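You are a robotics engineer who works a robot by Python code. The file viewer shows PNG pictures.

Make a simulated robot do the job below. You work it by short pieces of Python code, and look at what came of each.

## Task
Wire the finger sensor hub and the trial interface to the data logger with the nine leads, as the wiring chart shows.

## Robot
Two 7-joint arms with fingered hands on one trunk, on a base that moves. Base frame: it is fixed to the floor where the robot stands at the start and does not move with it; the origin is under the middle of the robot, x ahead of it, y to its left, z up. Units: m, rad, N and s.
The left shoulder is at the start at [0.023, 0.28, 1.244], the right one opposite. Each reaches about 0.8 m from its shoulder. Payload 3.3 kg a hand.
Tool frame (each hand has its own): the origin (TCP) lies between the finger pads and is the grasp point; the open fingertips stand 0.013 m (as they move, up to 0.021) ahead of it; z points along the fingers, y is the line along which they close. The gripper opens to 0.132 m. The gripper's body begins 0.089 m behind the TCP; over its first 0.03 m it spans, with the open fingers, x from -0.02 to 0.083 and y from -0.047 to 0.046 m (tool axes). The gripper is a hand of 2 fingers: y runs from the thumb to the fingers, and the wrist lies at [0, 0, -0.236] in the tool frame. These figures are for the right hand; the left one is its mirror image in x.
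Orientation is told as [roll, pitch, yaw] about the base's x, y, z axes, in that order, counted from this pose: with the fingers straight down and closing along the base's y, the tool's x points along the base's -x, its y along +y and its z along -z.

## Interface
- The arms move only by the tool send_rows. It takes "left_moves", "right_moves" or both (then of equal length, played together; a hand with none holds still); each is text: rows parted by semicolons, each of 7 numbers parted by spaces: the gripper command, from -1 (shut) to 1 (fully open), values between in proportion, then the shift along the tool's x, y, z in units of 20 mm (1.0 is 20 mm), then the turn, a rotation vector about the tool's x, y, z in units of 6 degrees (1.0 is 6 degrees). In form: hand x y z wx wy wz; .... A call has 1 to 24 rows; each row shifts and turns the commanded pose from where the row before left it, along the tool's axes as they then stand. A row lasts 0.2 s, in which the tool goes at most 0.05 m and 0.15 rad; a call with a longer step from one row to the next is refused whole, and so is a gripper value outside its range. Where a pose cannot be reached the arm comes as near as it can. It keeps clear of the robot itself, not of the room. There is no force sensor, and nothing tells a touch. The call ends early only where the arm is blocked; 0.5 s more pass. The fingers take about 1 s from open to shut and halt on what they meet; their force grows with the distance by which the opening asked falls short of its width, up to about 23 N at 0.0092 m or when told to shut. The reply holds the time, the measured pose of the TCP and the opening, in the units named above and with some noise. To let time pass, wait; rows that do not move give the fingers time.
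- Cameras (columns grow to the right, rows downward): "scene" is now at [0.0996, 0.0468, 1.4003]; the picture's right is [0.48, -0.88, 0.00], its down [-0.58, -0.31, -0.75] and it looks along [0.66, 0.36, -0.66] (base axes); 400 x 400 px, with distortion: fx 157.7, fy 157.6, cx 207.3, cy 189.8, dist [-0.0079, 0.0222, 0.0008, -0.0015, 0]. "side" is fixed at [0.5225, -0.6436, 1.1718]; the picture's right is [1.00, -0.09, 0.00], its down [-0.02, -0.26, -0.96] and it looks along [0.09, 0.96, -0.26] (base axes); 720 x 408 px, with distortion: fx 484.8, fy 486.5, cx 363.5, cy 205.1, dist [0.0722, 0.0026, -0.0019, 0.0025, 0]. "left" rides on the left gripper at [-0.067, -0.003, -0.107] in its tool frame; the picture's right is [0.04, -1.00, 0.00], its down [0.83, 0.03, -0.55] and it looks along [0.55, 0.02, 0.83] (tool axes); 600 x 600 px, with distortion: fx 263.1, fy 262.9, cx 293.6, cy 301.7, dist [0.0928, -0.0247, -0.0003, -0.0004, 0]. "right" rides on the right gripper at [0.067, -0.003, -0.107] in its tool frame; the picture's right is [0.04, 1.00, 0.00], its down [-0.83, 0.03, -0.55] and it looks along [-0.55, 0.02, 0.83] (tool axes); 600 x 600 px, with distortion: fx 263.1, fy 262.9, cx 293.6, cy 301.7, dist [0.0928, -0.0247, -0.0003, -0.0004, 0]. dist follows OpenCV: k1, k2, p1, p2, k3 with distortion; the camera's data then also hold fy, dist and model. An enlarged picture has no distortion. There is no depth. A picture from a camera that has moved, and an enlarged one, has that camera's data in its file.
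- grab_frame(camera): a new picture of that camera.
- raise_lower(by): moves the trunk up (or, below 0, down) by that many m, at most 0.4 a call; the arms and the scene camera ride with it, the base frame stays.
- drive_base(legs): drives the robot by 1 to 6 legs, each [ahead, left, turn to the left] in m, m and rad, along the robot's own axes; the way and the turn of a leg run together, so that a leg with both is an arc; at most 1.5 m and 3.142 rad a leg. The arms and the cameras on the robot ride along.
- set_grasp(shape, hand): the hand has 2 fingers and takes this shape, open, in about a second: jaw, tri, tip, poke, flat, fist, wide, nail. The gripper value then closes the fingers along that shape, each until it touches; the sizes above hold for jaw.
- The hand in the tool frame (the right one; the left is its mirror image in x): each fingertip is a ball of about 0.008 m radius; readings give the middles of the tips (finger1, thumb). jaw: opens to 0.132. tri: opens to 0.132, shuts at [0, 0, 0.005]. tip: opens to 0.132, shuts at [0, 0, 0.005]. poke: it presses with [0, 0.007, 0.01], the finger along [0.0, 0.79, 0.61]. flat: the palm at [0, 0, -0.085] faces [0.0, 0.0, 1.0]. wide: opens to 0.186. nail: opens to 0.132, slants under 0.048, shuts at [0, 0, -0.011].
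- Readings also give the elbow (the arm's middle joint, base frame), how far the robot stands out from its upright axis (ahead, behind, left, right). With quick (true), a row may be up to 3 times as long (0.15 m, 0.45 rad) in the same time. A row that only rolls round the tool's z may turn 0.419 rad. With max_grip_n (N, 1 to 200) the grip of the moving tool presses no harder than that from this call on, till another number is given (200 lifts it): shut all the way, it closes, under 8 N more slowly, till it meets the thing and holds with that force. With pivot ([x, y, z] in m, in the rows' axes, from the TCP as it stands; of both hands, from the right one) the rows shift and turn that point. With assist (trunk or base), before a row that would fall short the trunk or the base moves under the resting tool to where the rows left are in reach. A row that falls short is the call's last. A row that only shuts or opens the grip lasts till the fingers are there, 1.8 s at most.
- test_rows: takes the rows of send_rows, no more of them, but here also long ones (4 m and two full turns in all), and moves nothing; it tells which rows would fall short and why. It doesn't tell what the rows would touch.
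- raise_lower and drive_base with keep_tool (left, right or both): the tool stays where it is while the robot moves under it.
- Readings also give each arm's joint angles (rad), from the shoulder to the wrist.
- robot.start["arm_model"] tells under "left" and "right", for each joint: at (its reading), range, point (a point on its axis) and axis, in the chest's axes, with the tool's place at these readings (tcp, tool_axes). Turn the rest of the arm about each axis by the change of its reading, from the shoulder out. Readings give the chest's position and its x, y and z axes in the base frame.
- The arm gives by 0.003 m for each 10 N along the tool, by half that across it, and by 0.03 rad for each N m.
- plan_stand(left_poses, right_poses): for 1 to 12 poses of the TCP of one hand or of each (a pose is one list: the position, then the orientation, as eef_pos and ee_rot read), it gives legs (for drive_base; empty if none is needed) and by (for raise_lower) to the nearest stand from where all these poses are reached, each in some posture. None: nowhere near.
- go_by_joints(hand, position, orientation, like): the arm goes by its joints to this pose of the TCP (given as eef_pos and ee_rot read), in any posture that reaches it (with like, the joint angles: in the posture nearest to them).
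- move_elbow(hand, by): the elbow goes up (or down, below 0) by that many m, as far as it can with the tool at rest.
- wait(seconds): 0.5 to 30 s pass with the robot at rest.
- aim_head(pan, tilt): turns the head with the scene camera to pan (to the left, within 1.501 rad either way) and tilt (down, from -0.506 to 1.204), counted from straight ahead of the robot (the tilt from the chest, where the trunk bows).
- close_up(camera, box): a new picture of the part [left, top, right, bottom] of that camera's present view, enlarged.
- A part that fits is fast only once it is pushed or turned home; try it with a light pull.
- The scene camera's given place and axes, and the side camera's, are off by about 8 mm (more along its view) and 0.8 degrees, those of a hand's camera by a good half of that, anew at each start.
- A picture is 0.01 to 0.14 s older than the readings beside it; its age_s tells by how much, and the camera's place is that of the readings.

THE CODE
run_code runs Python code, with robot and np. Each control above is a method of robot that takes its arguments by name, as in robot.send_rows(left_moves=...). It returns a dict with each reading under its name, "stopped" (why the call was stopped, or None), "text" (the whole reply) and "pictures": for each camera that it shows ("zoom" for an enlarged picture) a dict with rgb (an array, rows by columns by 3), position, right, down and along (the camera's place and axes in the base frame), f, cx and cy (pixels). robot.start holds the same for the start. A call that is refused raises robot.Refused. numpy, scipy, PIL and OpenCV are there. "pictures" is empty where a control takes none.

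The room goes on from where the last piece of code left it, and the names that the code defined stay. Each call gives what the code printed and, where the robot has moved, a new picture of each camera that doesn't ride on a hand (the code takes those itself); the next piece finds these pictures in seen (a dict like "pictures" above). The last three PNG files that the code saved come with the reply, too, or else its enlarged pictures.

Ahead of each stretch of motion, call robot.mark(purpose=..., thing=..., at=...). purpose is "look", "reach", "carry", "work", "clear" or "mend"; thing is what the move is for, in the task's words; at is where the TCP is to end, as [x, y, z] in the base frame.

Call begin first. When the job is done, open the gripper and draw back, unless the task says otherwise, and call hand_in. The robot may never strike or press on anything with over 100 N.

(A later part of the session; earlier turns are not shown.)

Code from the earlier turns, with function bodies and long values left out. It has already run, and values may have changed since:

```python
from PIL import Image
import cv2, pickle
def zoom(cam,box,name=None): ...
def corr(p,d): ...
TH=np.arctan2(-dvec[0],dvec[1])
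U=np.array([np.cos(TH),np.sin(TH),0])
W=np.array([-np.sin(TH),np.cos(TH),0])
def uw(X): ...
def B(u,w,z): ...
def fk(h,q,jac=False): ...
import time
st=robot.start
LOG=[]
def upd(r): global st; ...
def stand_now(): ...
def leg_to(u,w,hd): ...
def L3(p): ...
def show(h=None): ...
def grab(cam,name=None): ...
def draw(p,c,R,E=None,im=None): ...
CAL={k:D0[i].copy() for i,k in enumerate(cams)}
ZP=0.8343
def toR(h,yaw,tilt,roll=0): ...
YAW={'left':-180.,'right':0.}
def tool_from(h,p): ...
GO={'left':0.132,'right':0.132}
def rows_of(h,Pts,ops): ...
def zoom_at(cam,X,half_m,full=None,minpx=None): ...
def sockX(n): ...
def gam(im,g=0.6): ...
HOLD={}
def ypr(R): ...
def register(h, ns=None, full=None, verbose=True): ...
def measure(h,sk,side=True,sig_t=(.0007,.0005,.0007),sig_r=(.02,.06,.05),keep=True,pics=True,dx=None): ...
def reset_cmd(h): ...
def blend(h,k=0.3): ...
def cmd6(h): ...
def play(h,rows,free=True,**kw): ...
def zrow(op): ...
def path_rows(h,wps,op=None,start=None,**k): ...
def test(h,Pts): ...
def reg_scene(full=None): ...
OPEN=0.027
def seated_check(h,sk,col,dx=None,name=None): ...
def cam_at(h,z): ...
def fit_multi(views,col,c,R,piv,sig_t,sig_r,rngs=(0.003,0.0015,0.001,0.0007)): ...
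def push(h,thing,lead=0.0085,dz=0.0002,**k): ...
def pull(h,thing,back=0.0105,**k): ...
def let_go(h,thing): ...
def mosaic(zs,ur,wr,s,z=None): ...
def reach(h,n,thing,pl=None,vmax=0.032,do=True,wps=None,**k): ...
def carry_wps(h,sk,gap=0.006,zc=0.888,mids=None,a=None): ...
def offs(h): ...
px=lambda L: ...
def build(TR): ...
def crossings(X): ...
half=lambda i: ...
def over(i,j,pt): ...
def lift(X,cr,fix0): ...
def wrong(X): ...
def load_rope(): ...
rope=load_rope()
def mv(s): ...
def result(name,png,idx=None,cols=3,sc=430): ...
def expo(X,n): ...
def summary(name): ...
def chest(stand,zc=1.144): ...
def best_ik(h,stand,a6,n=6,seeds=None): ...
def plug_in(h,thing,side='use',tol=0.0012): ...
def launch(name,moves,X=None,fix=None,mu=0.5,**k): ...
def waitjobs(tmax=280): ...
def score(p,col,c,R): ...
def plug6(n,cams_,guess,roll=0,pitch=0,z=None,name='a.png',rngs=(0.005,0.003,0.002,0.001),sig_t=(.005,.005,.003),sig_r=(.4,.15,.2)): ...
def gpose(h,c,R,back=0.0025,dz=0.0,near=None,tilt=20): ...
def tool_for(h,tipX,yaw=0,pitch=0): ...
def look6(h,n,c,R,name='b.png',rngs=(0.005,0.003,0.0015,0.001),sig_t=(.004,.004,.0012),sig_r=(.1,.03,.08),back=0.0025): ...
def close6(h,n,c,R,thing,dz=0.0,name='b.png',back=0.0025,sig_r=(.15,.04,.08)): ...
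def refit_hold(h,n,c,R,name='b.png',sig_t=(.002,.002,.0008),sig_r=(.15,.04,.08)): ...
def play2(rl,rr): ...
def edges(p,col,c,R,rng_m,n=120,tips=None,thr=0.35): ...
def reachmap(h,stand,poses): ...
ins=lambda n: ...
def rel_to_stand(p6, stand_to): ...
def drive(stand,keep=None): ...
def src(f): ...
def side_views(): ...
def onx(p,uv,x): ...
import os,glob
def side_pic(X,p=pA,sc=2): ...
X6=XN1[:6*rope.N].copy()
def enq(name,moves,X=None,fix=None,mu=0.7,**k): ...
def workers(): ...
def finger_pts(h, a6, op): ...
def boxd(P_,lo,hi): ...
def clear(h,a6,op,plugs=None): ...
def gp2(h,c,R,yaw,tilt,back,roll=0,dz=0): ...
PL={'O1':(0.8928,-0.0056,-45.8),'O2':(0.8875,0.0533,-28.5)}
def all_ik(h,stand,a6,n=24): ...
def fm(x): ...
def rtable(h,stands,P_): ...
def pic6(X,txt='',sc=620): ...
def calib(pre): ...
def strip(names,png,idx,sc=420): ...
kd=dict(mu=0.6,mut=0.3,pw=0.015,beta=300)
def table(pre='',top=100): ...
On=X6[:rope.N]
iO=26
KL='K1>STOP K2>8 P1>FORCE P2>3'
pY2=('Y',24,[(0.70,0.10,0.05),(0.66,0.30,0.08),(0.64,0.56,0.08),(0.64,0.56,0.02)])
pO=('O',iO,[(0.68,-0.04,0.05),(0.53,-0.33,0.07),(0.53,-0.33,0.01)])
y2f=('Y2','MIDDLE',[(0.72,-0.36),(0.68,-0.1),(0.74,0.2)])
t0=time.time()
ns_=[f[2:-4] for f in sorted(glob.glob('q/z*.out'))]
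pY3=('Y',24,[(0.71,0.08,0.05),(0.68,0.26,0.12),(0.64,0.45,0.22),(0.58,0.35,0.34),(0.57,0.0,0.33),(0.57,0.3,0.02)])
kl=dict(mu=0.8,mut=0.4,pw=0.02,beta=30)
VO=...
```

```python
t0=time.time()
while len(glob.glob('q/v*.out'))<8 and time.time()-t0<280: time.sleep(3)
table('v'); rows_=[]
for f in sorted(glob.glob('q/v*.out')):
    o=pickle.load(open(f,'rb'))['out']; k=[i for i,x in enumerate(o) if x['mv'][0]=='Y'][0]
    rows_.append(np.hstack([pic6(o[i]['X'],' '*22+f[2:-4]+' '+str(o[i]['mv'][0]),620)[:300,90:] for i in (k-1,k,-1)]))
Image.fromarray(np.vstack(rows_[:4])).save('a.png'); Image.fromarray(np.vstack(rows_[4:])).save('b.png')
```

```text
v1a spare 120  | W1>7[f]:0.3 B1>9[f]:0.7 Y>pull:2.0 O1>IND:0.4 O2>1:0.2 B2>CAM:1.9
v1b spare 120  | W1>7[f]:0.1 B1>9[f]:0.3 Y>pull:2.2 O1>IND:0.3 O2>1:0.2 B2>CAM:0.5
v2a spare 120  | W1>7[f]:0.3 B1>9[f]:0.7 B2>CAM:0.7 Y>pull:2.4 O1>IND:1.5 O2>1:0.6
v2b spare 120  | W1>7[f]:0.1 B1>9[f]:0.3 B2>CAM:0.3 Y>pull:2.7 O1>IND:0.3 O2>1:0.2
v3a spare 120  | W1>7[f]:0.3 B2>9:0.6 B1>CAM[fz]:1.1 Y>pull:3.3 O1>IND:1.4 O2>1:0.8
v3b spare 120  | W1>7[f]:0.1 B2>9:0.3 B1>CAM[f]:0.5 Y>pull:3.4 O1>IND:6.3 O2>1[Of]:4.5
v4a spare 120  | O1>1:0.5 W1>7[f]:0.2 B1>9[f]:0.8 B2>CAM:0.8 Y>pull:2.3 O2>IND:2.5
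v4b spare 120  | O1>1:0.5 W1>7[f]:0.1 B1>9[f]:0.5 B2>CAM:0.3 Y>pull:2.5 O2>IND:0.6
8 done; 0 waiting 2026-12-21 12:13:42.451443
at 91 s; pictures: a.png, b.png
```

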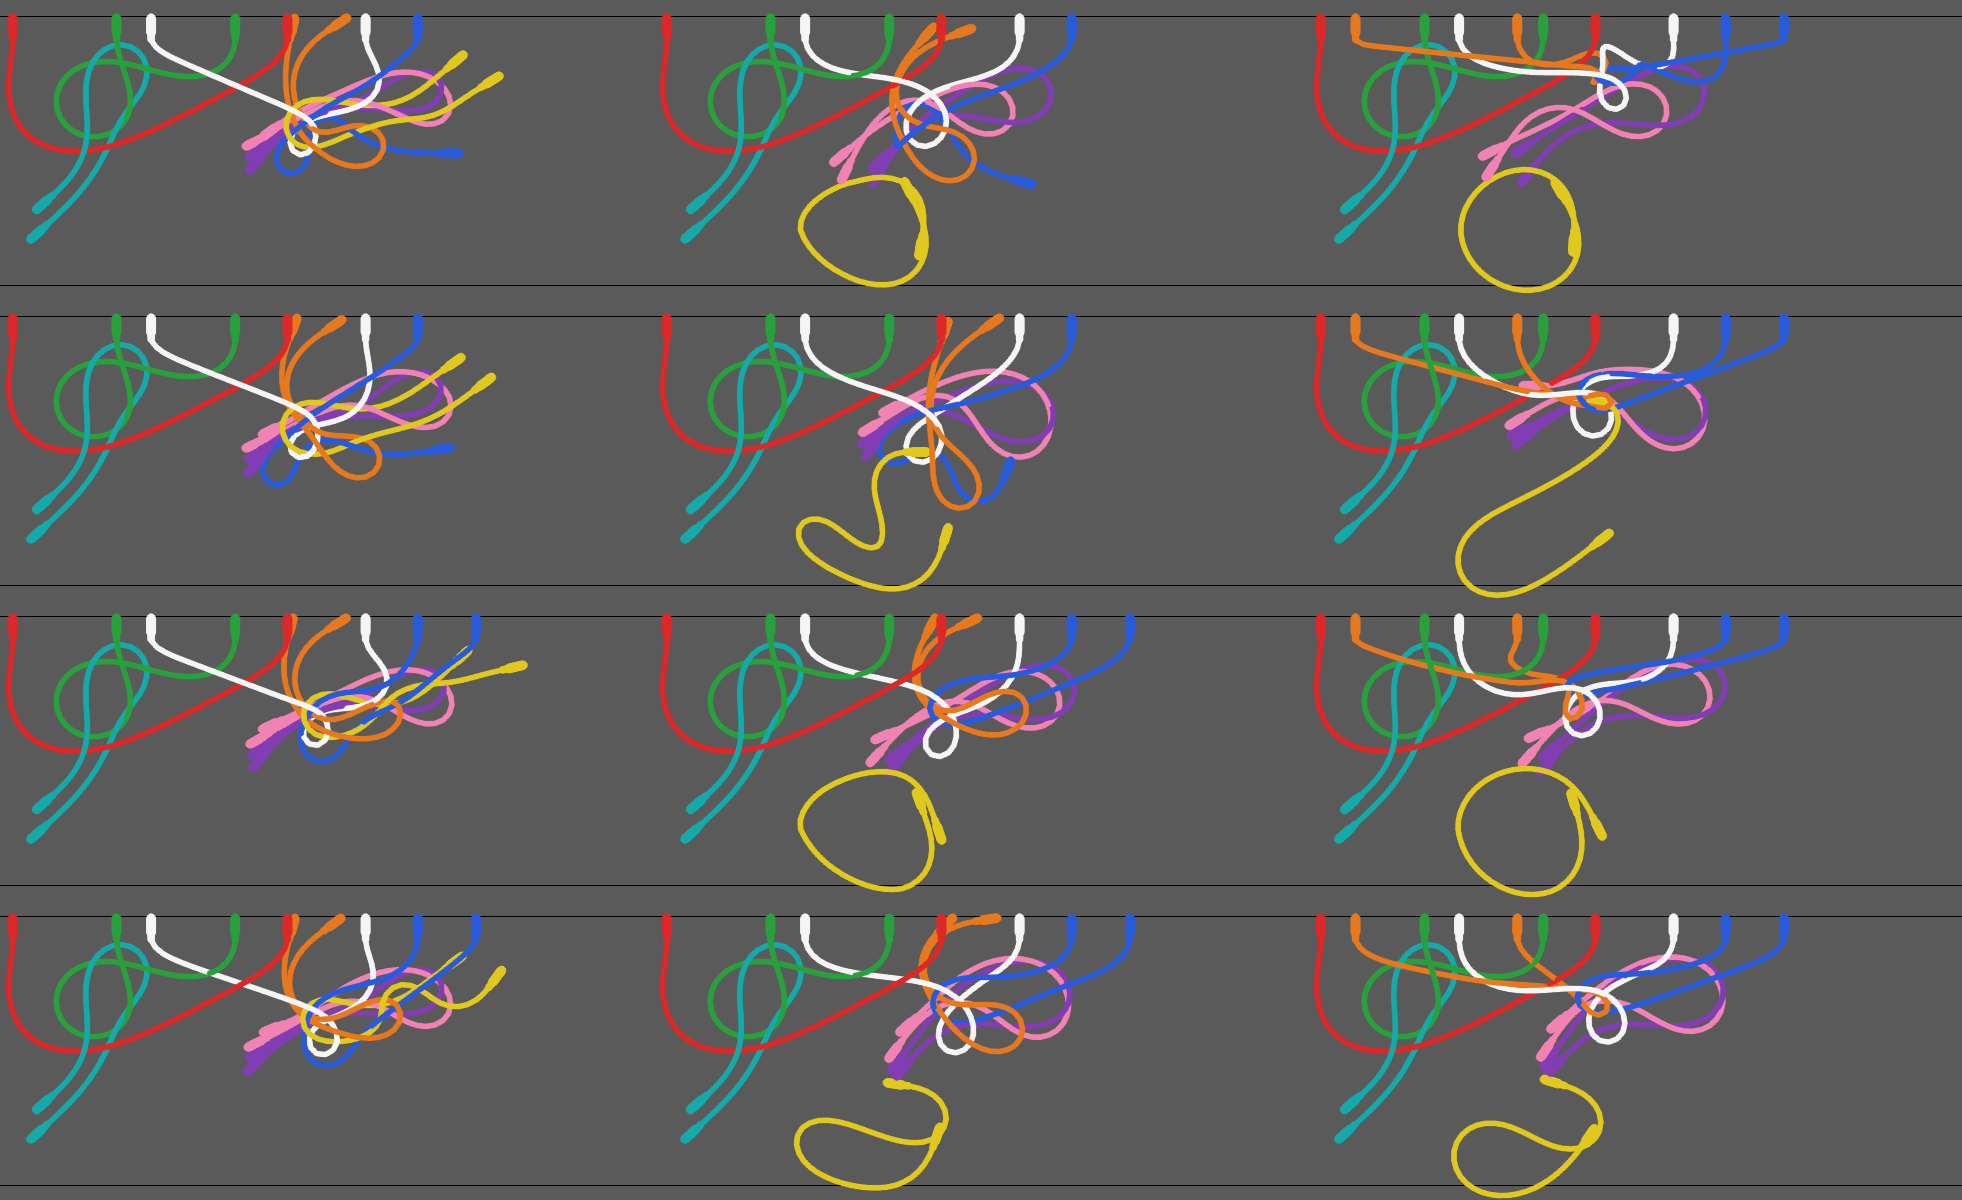

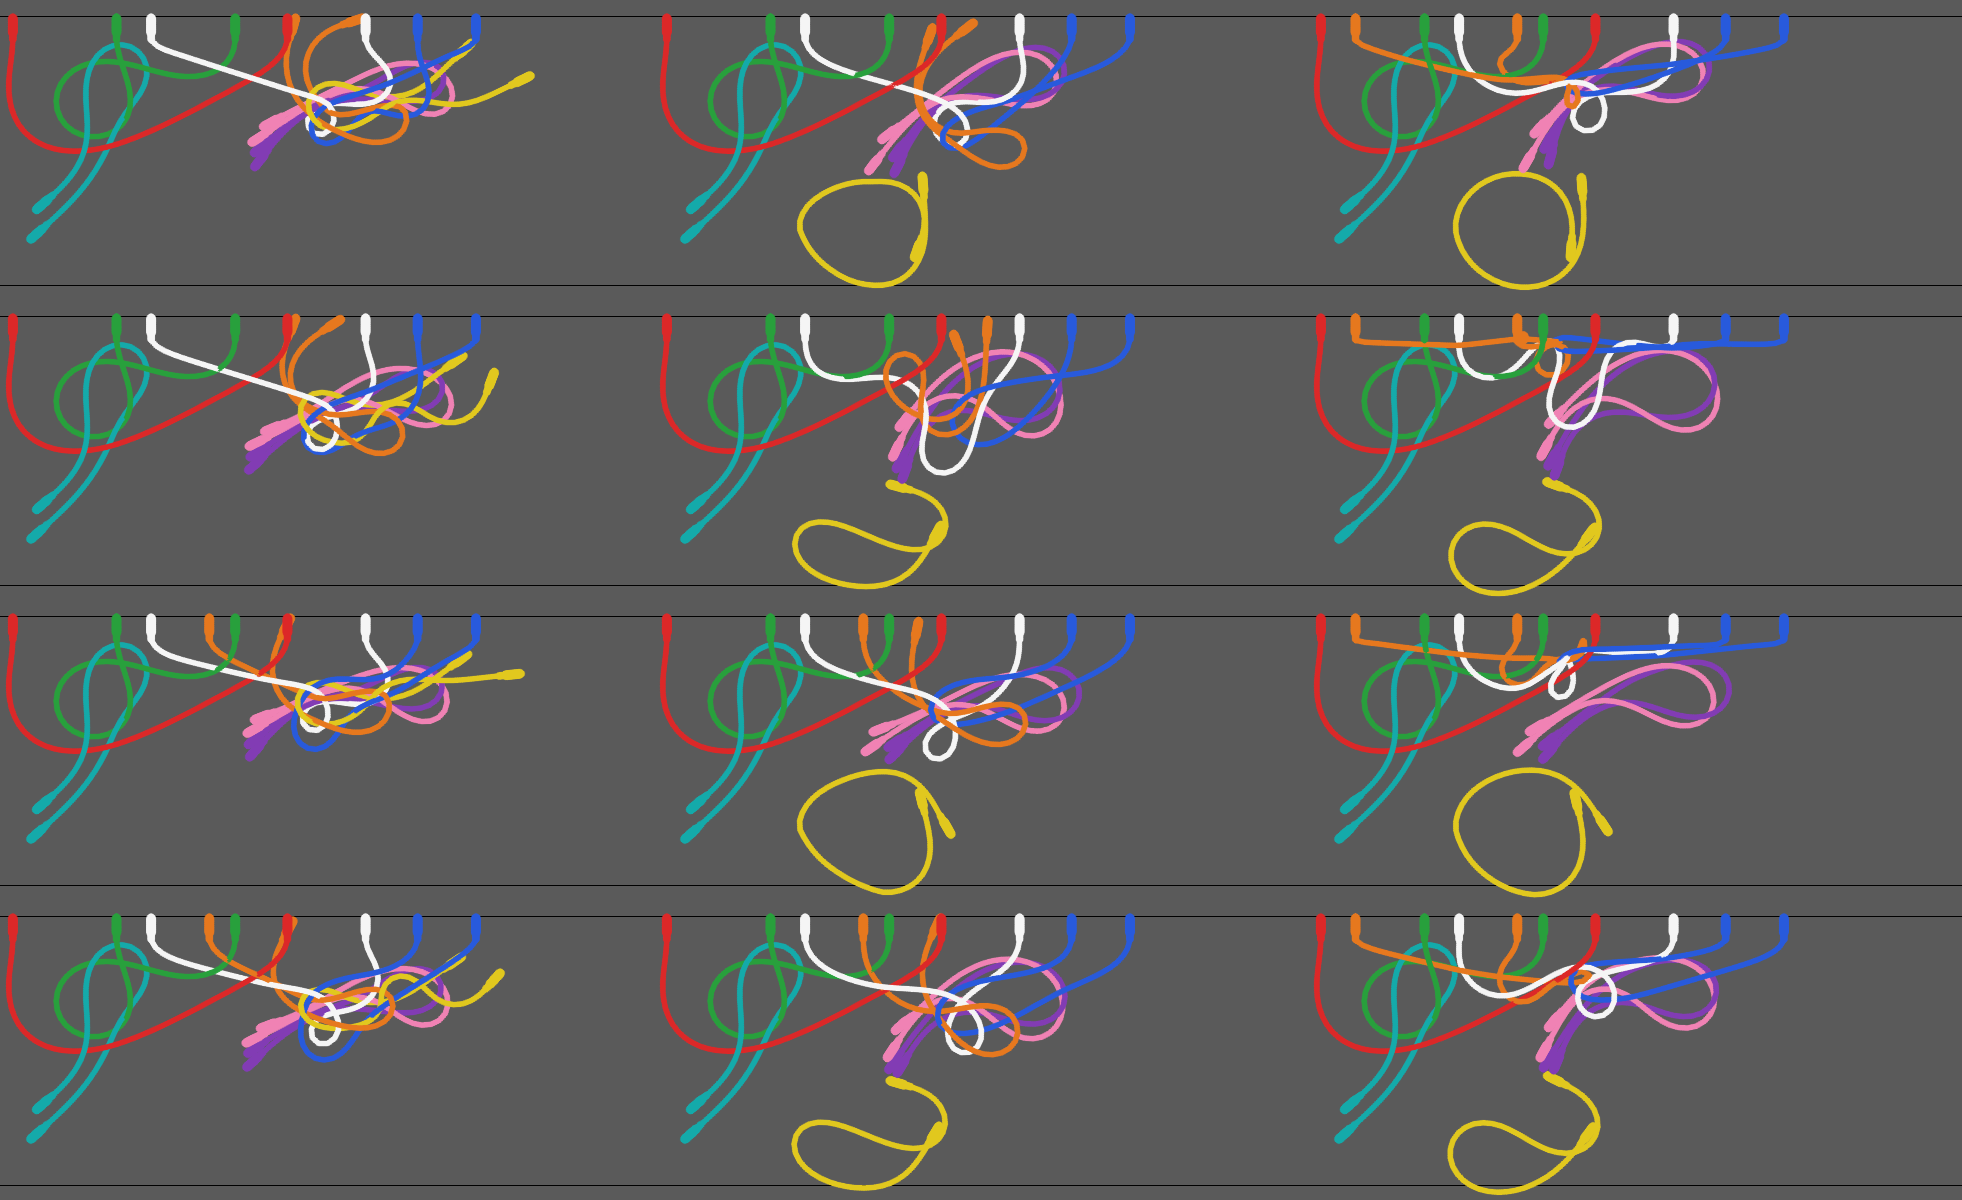

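```python
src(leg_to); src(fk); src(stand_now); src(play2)
print({k:v for k,v in st.items() if 'out' in k or 'stand' in k or 'base' in k or 'elbow' in k})
show(); print(cmd6('left'))
hs=[]
for r_ in LOG:
    b=r_.get('base_pose') or r_.get('base position') or None
    if b is not None and (not hs or np.abs(np.array(b)-hs[-1]).max()>0.02): hs.append(np.array(b))
print(hs); print(LOG[-1].keys())
```

```text
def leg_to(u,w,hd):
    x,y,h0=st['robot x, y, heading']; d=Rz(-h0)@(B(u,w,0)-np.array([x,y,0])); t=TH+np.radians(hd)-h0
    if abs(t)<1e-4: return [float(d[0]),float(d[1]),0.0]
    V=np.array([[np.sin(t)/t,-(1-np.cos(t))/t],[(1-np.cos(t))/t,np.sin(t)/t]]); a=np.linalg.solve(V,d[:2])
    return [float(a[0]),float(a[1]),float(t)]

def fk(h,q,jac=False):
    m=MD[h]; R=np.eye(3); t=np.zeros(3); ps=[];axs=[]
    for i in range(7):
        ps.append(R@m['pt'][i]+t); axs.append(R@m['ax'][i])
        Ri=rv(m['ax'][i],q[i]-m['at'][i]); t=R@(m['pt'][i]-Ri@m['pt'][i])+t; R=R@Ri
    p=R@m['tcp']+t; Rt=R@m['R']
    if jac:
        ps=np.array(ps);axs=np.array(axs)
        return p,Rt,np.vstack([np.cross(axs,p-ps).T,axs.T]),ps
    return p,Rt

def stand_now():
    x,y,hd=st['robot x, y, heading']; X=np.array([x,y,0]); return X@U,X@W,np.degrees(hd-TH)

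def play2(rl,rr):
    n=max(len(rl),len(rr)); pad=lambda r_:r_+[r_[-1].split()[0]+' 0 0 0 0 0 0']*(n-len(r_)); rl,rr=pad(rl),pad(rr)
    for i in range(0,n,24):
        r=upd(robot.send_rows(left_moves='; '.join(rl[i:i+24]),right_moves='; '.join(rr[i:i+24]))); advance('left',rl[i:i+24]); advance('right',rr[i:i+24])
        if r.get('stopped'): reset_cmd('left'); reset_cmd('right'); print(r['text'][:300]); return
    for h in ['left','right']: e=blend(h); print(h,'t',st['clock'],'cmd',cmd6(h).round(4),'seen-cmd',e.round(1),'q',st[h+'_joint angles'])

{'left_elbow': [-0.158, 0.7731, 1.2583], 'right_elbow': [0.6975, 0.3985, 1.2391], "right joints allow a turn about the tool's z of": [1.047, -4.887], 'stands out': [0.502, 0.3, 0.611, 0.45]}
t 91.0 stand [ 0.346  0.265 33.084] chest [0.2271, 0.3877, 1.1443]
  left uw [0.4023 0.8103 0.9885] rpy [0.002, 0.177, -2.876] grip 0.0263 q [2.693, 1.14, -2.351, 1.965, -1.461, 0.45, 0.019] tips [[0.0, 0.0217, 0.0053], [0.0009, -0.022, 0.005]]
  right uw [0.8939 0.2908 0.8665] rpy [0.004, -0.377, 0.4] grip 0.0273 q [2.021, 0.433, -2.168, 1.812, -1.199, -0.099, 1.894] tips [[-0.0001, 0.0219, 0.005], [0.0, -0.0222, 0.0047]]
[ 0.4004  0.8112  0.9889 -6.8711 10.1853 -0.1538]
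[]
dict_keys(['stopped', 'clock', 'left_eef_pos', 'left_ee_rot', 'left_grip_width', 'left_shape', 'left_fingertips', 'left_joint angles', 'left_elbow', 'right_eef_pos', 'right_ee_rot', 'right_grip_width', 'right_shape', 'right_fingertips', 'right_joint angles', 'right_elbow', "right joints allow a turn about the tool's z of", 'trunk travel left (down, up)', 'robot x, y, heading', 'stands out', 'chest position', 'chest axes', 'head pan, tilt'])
at 91 s; pictures: none, as the robot has not moved
```

```python
h='right'; a=cmd6(h); t=a+[-0.03,-0.015,0.135,0,-8,0]
rows,Pts=path_rows(h,[a+[-0.010,0,0.028,0,0,0],t],OPEN,vmax=0.036); ok=test(h,Pts)
def legs_to(stands):
    keep=list(st['robot x, y, heading']); L=[]
    for s_ in stands:
        L.append(leg_to(*s_)); X=B(s_[0],s_[1],0); st['robot x, y, heading']=[X[0],X[1],TH+np.radians(s_[2])]
    st['robot x, y, heading']=keep; return L
def drive(stands,keep=None):
    stands=[stands] if np.ndim(stands)==1 else stands
    h0=stand_now()[2]; kw={'keep_tool':keep} if keep else {}
    r=upd(robot.drive_base(legs=legs_to(stands),**kw)); dh=stand_now()[2]-h0
    for h in ['left','right']:
        if keep not in(h,'both'): YAW[h]+=dh
        reset_cmd(h)
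    print('stand',np.round(stand_now(),3),'t',st['clock'],'L',cmd6('left').round(3),'R',cmd6('right').round(3),'grip',st['left_grip_width'],st['right_grip_width'],r.get('stopped')); return r
SE=(0.352,-0.135,-17)
if ok:
    robot.mark(purpose='clear',thing='white lead',at=L3(B(*t[:3]))); play(h,rows)
    robot.mark(purpose='reach',thing='orange lead',at=L3(B(0.888,0.0,0.835)))
    r=drive([(0.338,0.065,8),SE]); print(r['text'][:200])
    Image.fromarray(gam(grab('left')['rgb'])).save('a.png')
```

```text
right 5 rows t 92.5 cmd [ 0.8642  0.2769  1.0016  0.5786 13.7837  0.2048] seen-cmd [ 0.8  1.8 -0.5] grip 0.0272 q [2.414, 0.452, -2.173, 1.81, -1.269, 0.398, 1.803]
stand [  0.35   -0.136 -17.05 ] t 95.8 L [  0.807   0.167   0.989 -57.171  10.13   -0.188] R [  0.693  -0.529   1.001 -49.955  13.85    0.239] grip 0.0263 0.0272 None
clock: 95.8
left_eef_pos: [0.6852, 0.4577, 0.989]
left_ee_rot: [0.002, 0.177, 2.531]
left_grip_width: 0.0263
left_shape: jaw
left_fingertips: [[0.0, 0.0217, 0.0053], [0.0009, -0.022, 0.005]]
left_join
at 96 s; pictures: scene, side, a.png
```

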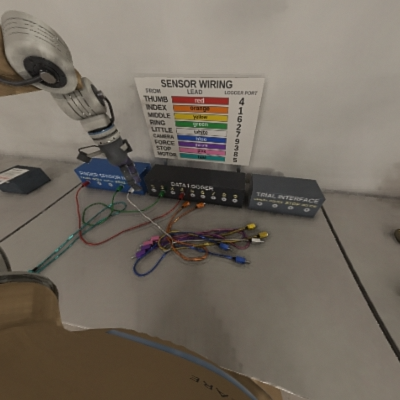

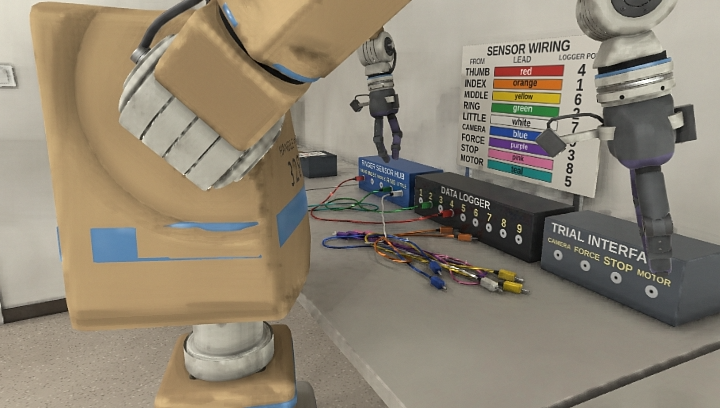

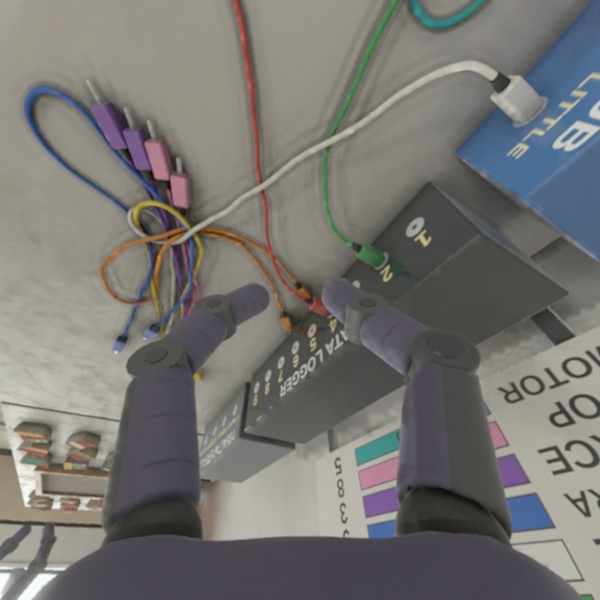

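```python
dxs,fs_=reg_scene(); fl=grab('left'); dxl=register('left',full=fl)
z1=zoom('left',[70,130,260,320]); z2=zoom('scene',[125,195,225,295]); z3=zoom('scene',[190,195,290,295])
Image.fromarray(np.hstack([cv2.resize(gam(z1['rgb'],0.8),(900,900),interpolation=cv2.INTER_CUBIC),cv2.resize(gam(z2['rgb'],0.6),(900,900),interpolation=cv2.INTER_CUBIC)])).save('a.png')
c,R=plug6('O1',[('side',None),('scene',dxs),('left',dxl)],PL['O1'],name='b.png'); cO1,RO1=c,R
Image.fromarray(np.hstack([seated_check('left','LITTLE','W',dx=dxl),cv2.resize(gam(zoom_at('side',sockX('LITTLE')-0.014*U,0.03)['rgb']),(1050,600))])).save('c.png')
```

```text
scene reg 14 [-0.9  0.3 -0.  -1.  -0.9  0.3]
rings [('LITTLE', 50), ('1', 72), ('2', 48), ('5', 72), ('6', 72)] corr [-0.63 -1.59  0.97 -0.25  4.62  0.82  0.08] rms 0.063
O1 [ 0.894  -0.0042  0.8311] dz -0.4 ypr [-46.4   0.5   0.2] [150, 140, 117]
seated LITTLE centre-socket [-14.53  -0.3    0.3 ] ypr [ 1.1 -1.2 -3.4] 132
at 96 s; pictures: a.png, b.png, c.png
```

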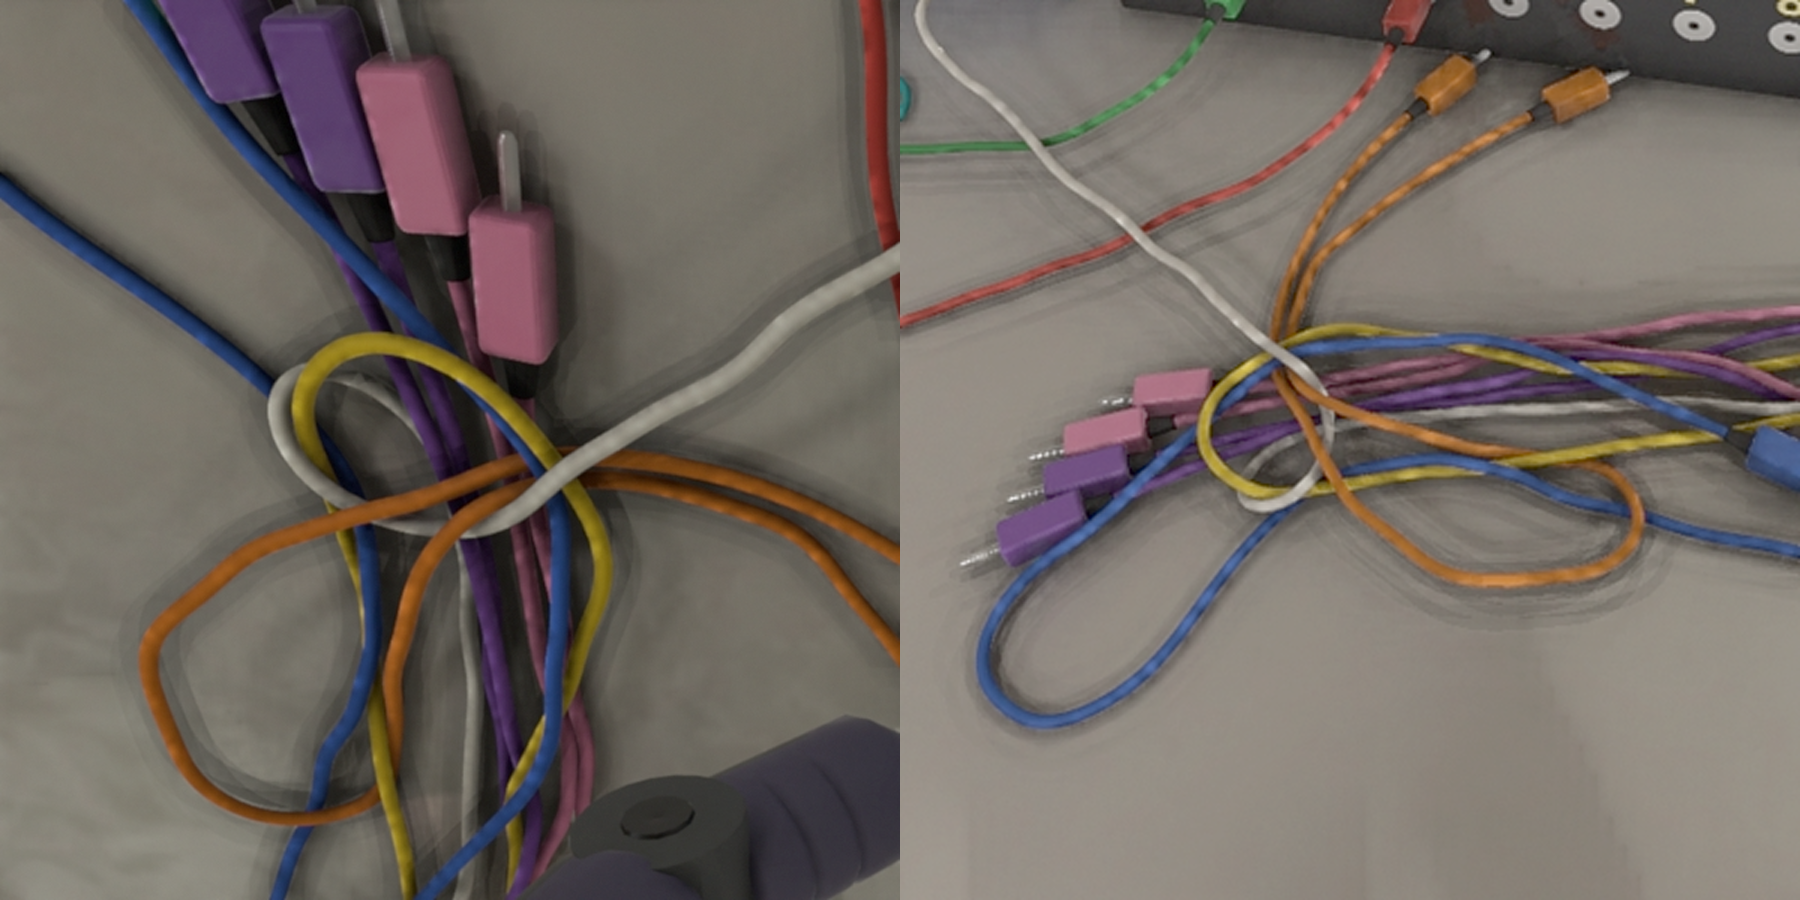

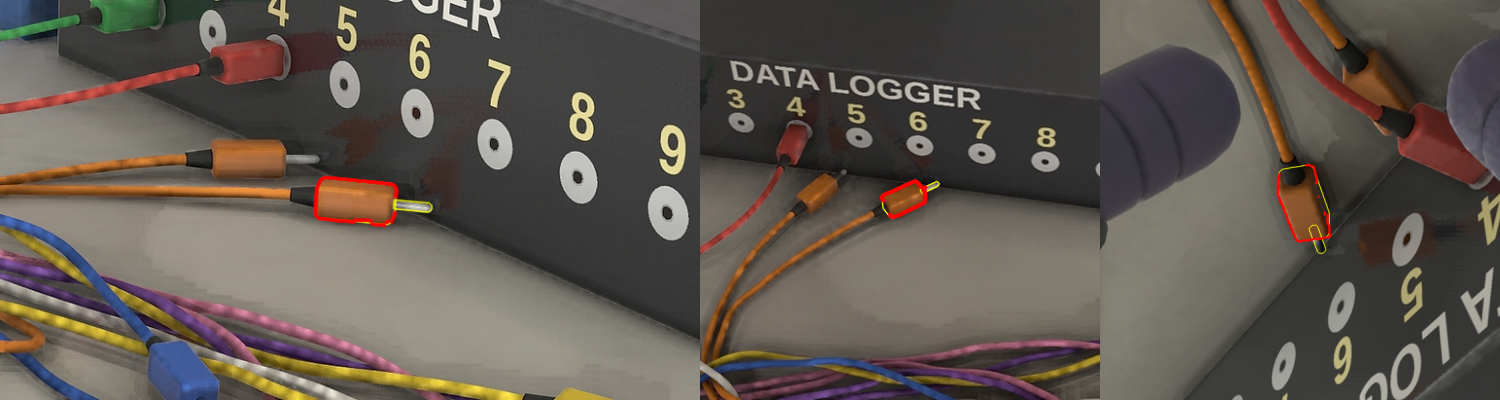

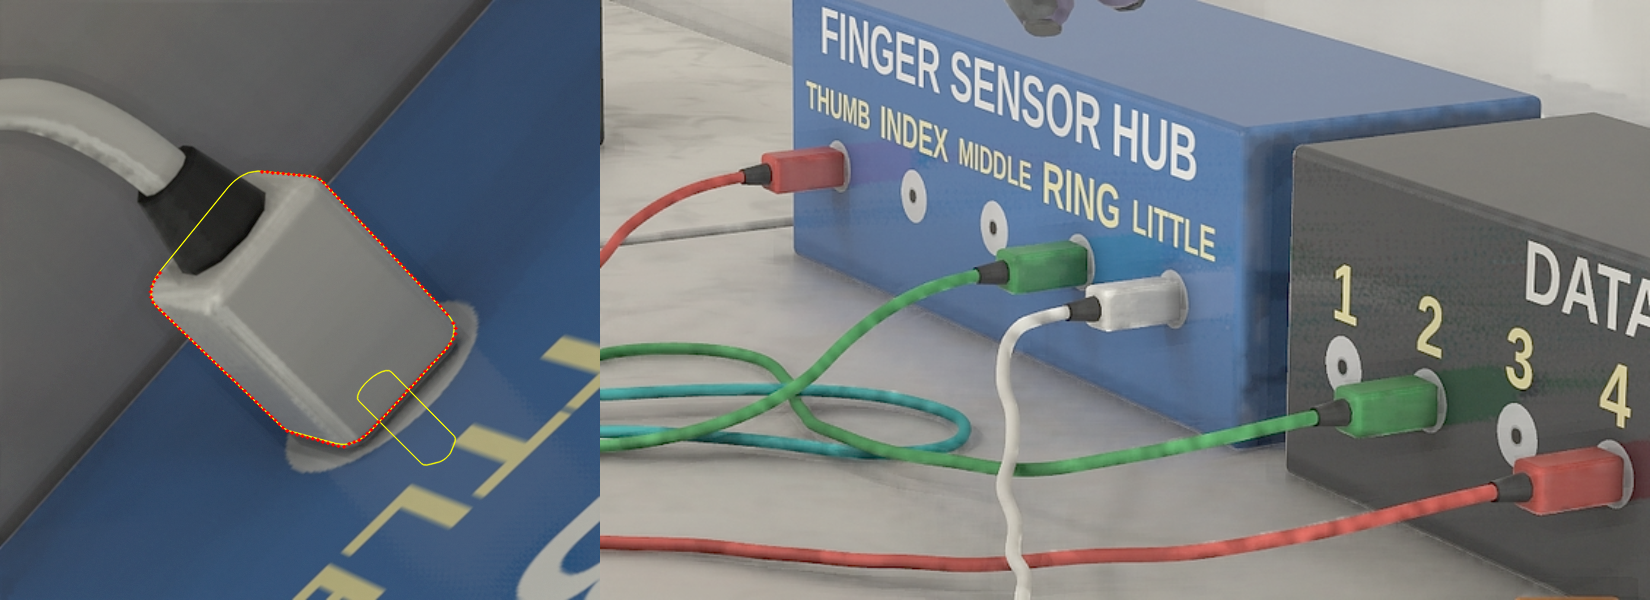

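```python
print(toR('left',0,20).T@W)
full=fl; p=corr(full,CAL['l']); tp,tR=tool_from('left',full)
for nm,uv,x in [('tipL',(252,298),0),('j3L',(213,303),-0.009),('j2L',(152,355),-0.011),('tipR',(340,296),0),('j3R',(367,302),-0.009),('j2R',(446,350),-0.011)]:
    print(nm,(onx(p,uv,x)*1000).round(1))
for back in (0.005,0.007):
  for yaw in (-46,-40,-34):
    for tilt in (22,28):
        a=gp2('left',cO1,RO1,yaw,tilt,back); print(back,yaw,tilt,clear('left',a,0.022),'closed',clear('left',a,0.011),reachmap('left',stand_now(),[a[:5],ins('1')[:4]+[tilt]]))
```

```text
[ 0. -1. -0.]
tipL [ 0.  23.1  0.1]
j3L [ -9.   36.6 -17. ]
j2L [-11.   47.4 -49.6]
tipR [  0.  -21.5  -0.9]
j3R [ -9.  -29.4 -20.4]
j2R [-11.  -46.  -51.3]
0.005 -46 22 {'box': -8.8, '4': 9.7} closed {'box': -6.6, '4': 11.6} [0.38, 0.19]
0.005 -46 28 {'box': -5.5, '4': 5.7} closed {'box': -3.3, '4': 7.7} [0.44, 0.24]
0.005 -40 22 {'box': -3.7, '4': 8.0} closed {'box': -1.8, '4': 10.1} [0.36, 0.19]
0.005 -40 28 {'box': -0.1, '4': 4.3} closed {'box': 1.8, '4': 6.5} [0.42, 0.24]
0.005 -34 22 {'box': 1.5, '4': 6.8} closed {'box': 3.1, '4': 9.0} [0.35, 0.19]
0.005 -34 28 {'box': 4.4, '4': 3.5} closed {'box': 7.0, '4': 5.8} [0.4, 0.24]
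0.007 -46 22 {'box': -7.4, '4': 8.4} closed {'box': -5.2, '4': 10.3} [0.37, 0.19]
0.007 -46 28 {'box': -4.1, '4': 4.4} closed {'box': -1.9, '4': 6.3} [0.44, 0.24]
0.007 -40 22 {'box': -2.4, '4': 6.7} closed {'box': -0.4, '4': 8.8} [0.36, 0.19]
0.007 -40 28 {'box': 1.2, '4': 3.0} closed {'box': 3.2, '4': 5.1} [0.42, 0.24]
0.007 -34 22 {'box': 2.8, '4': 5.6} closed {'box': 4.5, '4': 7.7} [0.35, 0.19]
0.007 -34 28 {'box': 5.8, '4': 2.2} closed {'box': 8.4, '4': 4.4} [0.4, 0.24]
at 96 s; pictures: none, as the robot has not moved
```

```python
def minclear(h,Pts,op,plugs=None):
    o={}
    for i in range(len(Pts)-1):
        for t in (0.33,0.66,1):
            for k,v in clear(h,Pts[i]+(Pts[i+1]-Pts[i])*t,op,plugs).items(): o[k]=min(o.get(k,99),v)
    return o
def lookp(h,n,c,R,name='b.png',rngs=(0.005,0.003,0.0015,0.001),sig_t=(.004,.004,.0012),sig_r=(.1,.03,.08),half=0.032):
    z=zoom_at(h,c,half); p=cam_at(h,z); c0=c
    c,R,Es,x=fit_multi([(p,None,0)],n[0],c,R,c,sig_t,sig_r,rngs=rngs)
    print('plug',uw(c).round(4),'moved',(uw(c-c0)*1000).round(1),'dz',round((c[2]-ZP)*1000,1),'ypr',ypr(R).round(1),len(Es[0]))
    if name: Image.fromarray(np.hstack([draw(p,c,R,Es[0],gam(p['rgb'],0.7)),gam(grab(h)['rgb'],0.7)])).save(name)
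    return c,R
h='left'; t=gp2(h,cO1,RO1,-33,25,0.006); hov=t+[-0.003,0,0.010,0,0,0]; a=cmd6(h)
m=t+[-0.03,0.012,0.06,0,0,0]; m[3]=-36; m[4]=22
rows,Pts=path_rows(h,[m,hov],0.022,vmax=0.036); print(Pts.round(3),minclear(h,Pts,0.024)); ok=test(h,Pts)
if ok:
    robot.mark(purpose='reach',thing='orange lead',at=L3(B(*t[:3]))); play(h,rows+[zrow(0.022)]); cO1,RO1=lookp(h,'O1',cO1,RO1)
```

```text
[[  0.807   0.167   0.989 -57.171  10.13   -0.188]
 [  0.81    0.15    0.984 -55.065  11.163  -0.167]
 [  0.816   0.121   0.973 -51.289  13.043  -0.127]
 [  0.823   0.093   0.96  -47.588  14.937  -0.09 ]
 [  0.831   0.066   0.946 -43.983  16.866  -0.054]
 [  0.841   0.041   0.929 -40.526  18.855  -0.024]
 [  0.852   0.021   0.907 -37.365  20.928  -0.003]
 [  0.866   0.009   0.882 -34.894  22.958   0.   ]
 [  0.881   0.003   0.855 -33.311  24.534   0.   ]
 [  0.886   0.002   0.845 -33.     25.      0.   ]] {'box': 7.7, '4': 10.8}
left 10 rows t 98.0 cmd [  0.8866   0.0022   0.8448 -33.0322  25.0101   0.1023] seen-cmd [0.9 0.7 0.2] grip 0.0231 q [1.937, 0.82, -2.14, 1.946, -0.883, -0.23, 0.775]
plug [ 0.8931 -0.0054  0.8324] moved [-0.9 -1.1  1.3] dz 0.8 ypr [-46.2   0.5  -0. ] 135
at 98 s; pictures: scene, side, b.png
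```

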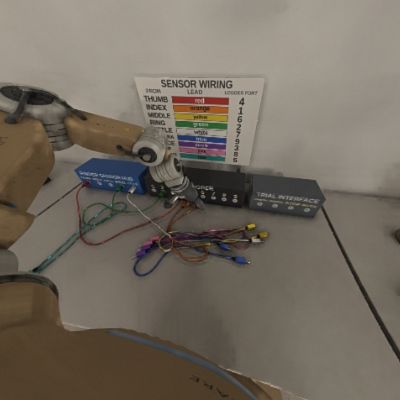

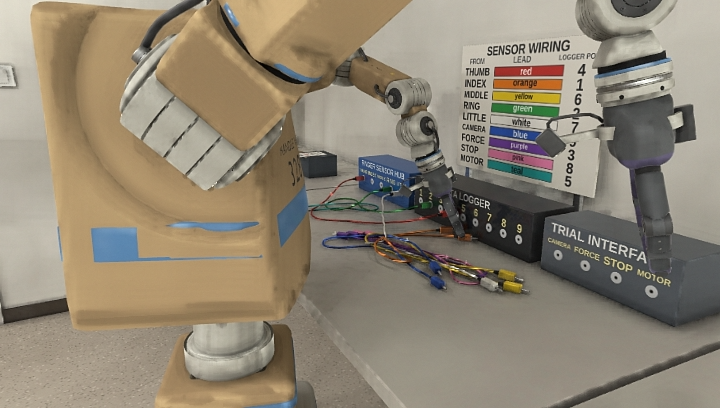

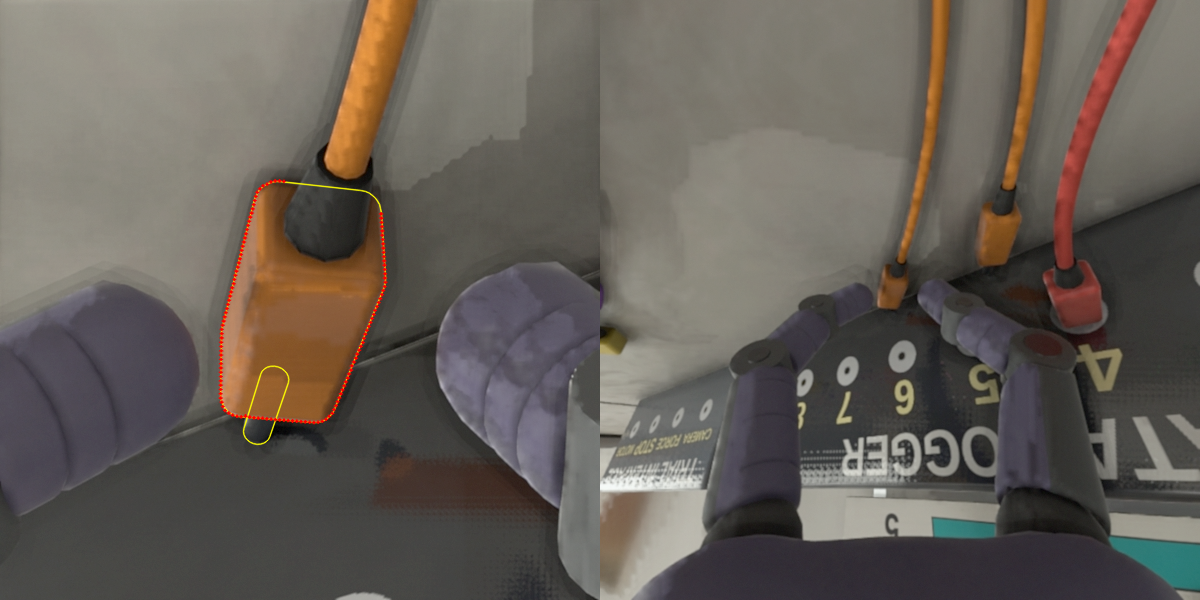

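```python
def down_close(h,n,c,R,thing,back=0.0025,yaw=None,tilt=None,dz=0.0,name='b.png',sig_r=(.15,.04,.15),nz=4):
    a=cmd6(h); t=gp2(h,c,R,a[3] if yaw is None else yaw,a[4] if tilt is None else tilt,back,roll=a[5],dz=dz+max(0,(c-back*R[:,0])[2]-ZP-0.0012))
    robot.mark(purpose='reach',thing=thing,at=L3(B(*t[:3]))); print('step',((t-a)[:3]*1000).round(1),(t-a)[3:].round(1))
    play(h,rows_of(h,np.array([a,t]),[GO[h]])+[zrow(0)]*nz); return refit_hold(h,n,c,R,name,sig_r=sig_r)
ok=down_close('left','O1',cO1,RO1,'orange lead',back=0.006); print(ok,HOLD['left']['c'])
z=zoom_at('side',cO1,0.04); Image.fromarray(gam(z['rgb'],0.7)).save('a.png')
```

```text
step [  1.8  -1.4 -10. ] [0. 0. 0.]
left 5 rows t 99.2 cmd [  0.8887   0.0011   0.8349 -33.0532  25.0544   0.1617] seen-cmd [1.  0.8 0.3] grip 0.01 q [1.906, 0.813, -2.142, 1.927, -0.86, -0.248, 0.759]
held O1 ypr [-44.3  -0.1   0.2] dz 0.48 pad in plug frame [-5.   1.2  1.8] 75
True [0.0043 0.0035 0.0052]
at 99 s; pictures: scene, side, b.png, a.png
```

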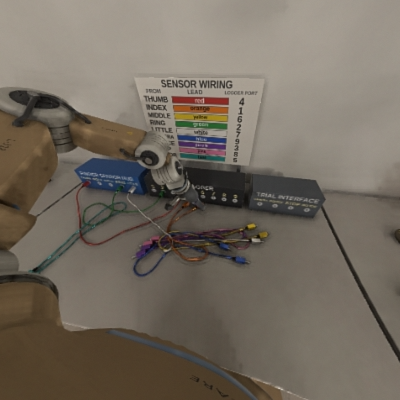

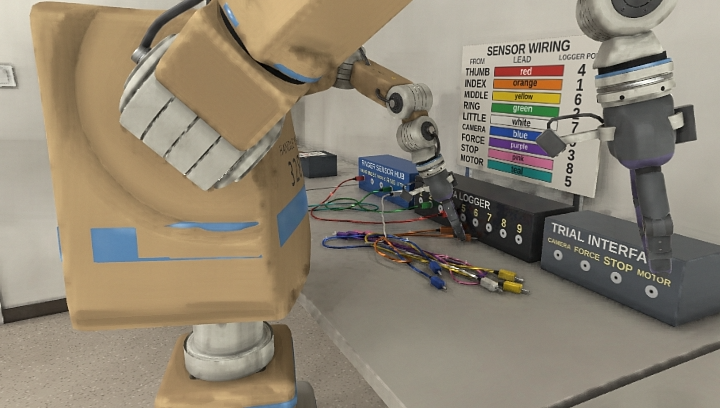

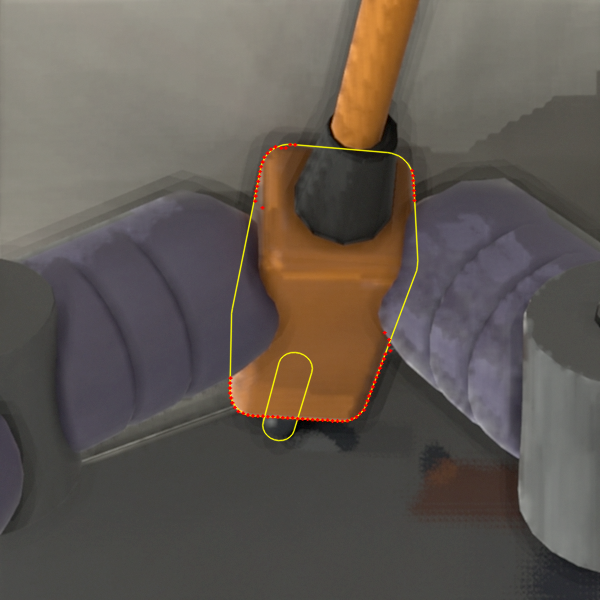

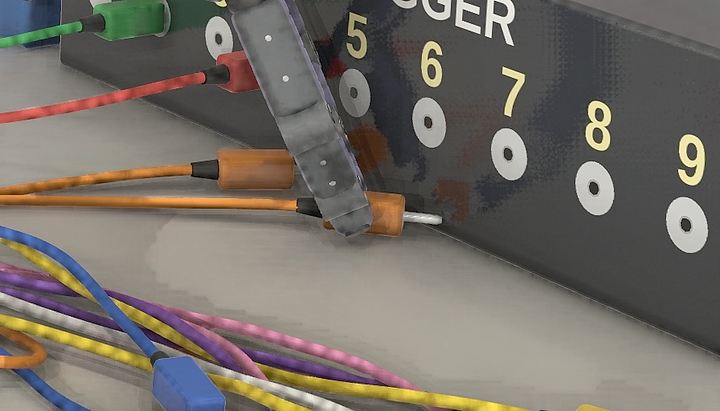

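```python
def carry2(h,sk,thing,mids,vmax=0.026,gap=0.006,do=True,side='use',back=0.018,meas=True):
    # mids: (u,w,z,share of the turn)
    a=cmd6(h); pre=tool_for(h,sockX(sk)-gap*U); b_=pre-[back,0,-0.001,0,0,0]
    wps=[np.r_[m[:3],a[3:]+(pre[3:]-a[3:])*m[3]] for m in mids]+[b_,pre]
    rows,Pts=path_rows(h,wps,0.0,vmax=vmax); print('pre',pre.round(3),'clear',minclear(h,Pts,0.011),len(rows),'rows'); ok=test(h,Pts)
    if not(ok and do): print(Pts.round(3)); return False
    robot.mark(purpose='carry',thing=thing,at=L3(B(*pre[:3]))); r=play(h,rows+[zrow(0)])
    if meas and not r.get('stopped'): measure(h,sk,side=side,sig_t=(.001,.0007,.001),sig_r=(.04,.1,.1)); Image.fromarray(gam(grab(h)['rgb'])).save('b.png')
    return True
carry2('left','1','orange lead',[(0.878,0.004,0.868,0.05),(0.870,0.06,0.903,0.4),(0.862,0.15,0.902,0.85)],back=0.012)
```

```text
pre [ 0.874  0.2    0.867 11.325 25.106 -0.121] clear {'box': 9.0, '4': 9.6, '2': 6.4} 12 rows
left 13 rows t 102.9 cmd [ 0.8735  0.2003  0.8669 11.3009 25.1244 -0.1421] seen-cmd [-0.3 -0.6 -0.8] grip 0.0085 q [2.166, 1.222, -2.241, 2.082, -1.229, -0.337, 1.283]
rings [('RING', 47), ('1', 59), ('3', 72), ('4', 43)] corr [ 1.33  0.01  0.99  0.58  1.1  -2.85  0.05] rms 0.066
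hand: change [ 0.03  0.33 -0.4 ] [ 0.6 -0.9  5.1] tip-socket [-6.09  4.78 -1.31] yaw,pitch,roll [5.1 1.1 0.4] 75
both: tip-socket [-5.4   4.82 -1.63] yaw,pitch,roll [ 4.9  1.2 -0.1] [74, 41]
at 103 s; pictures: scene, side, a.png, b.png
```

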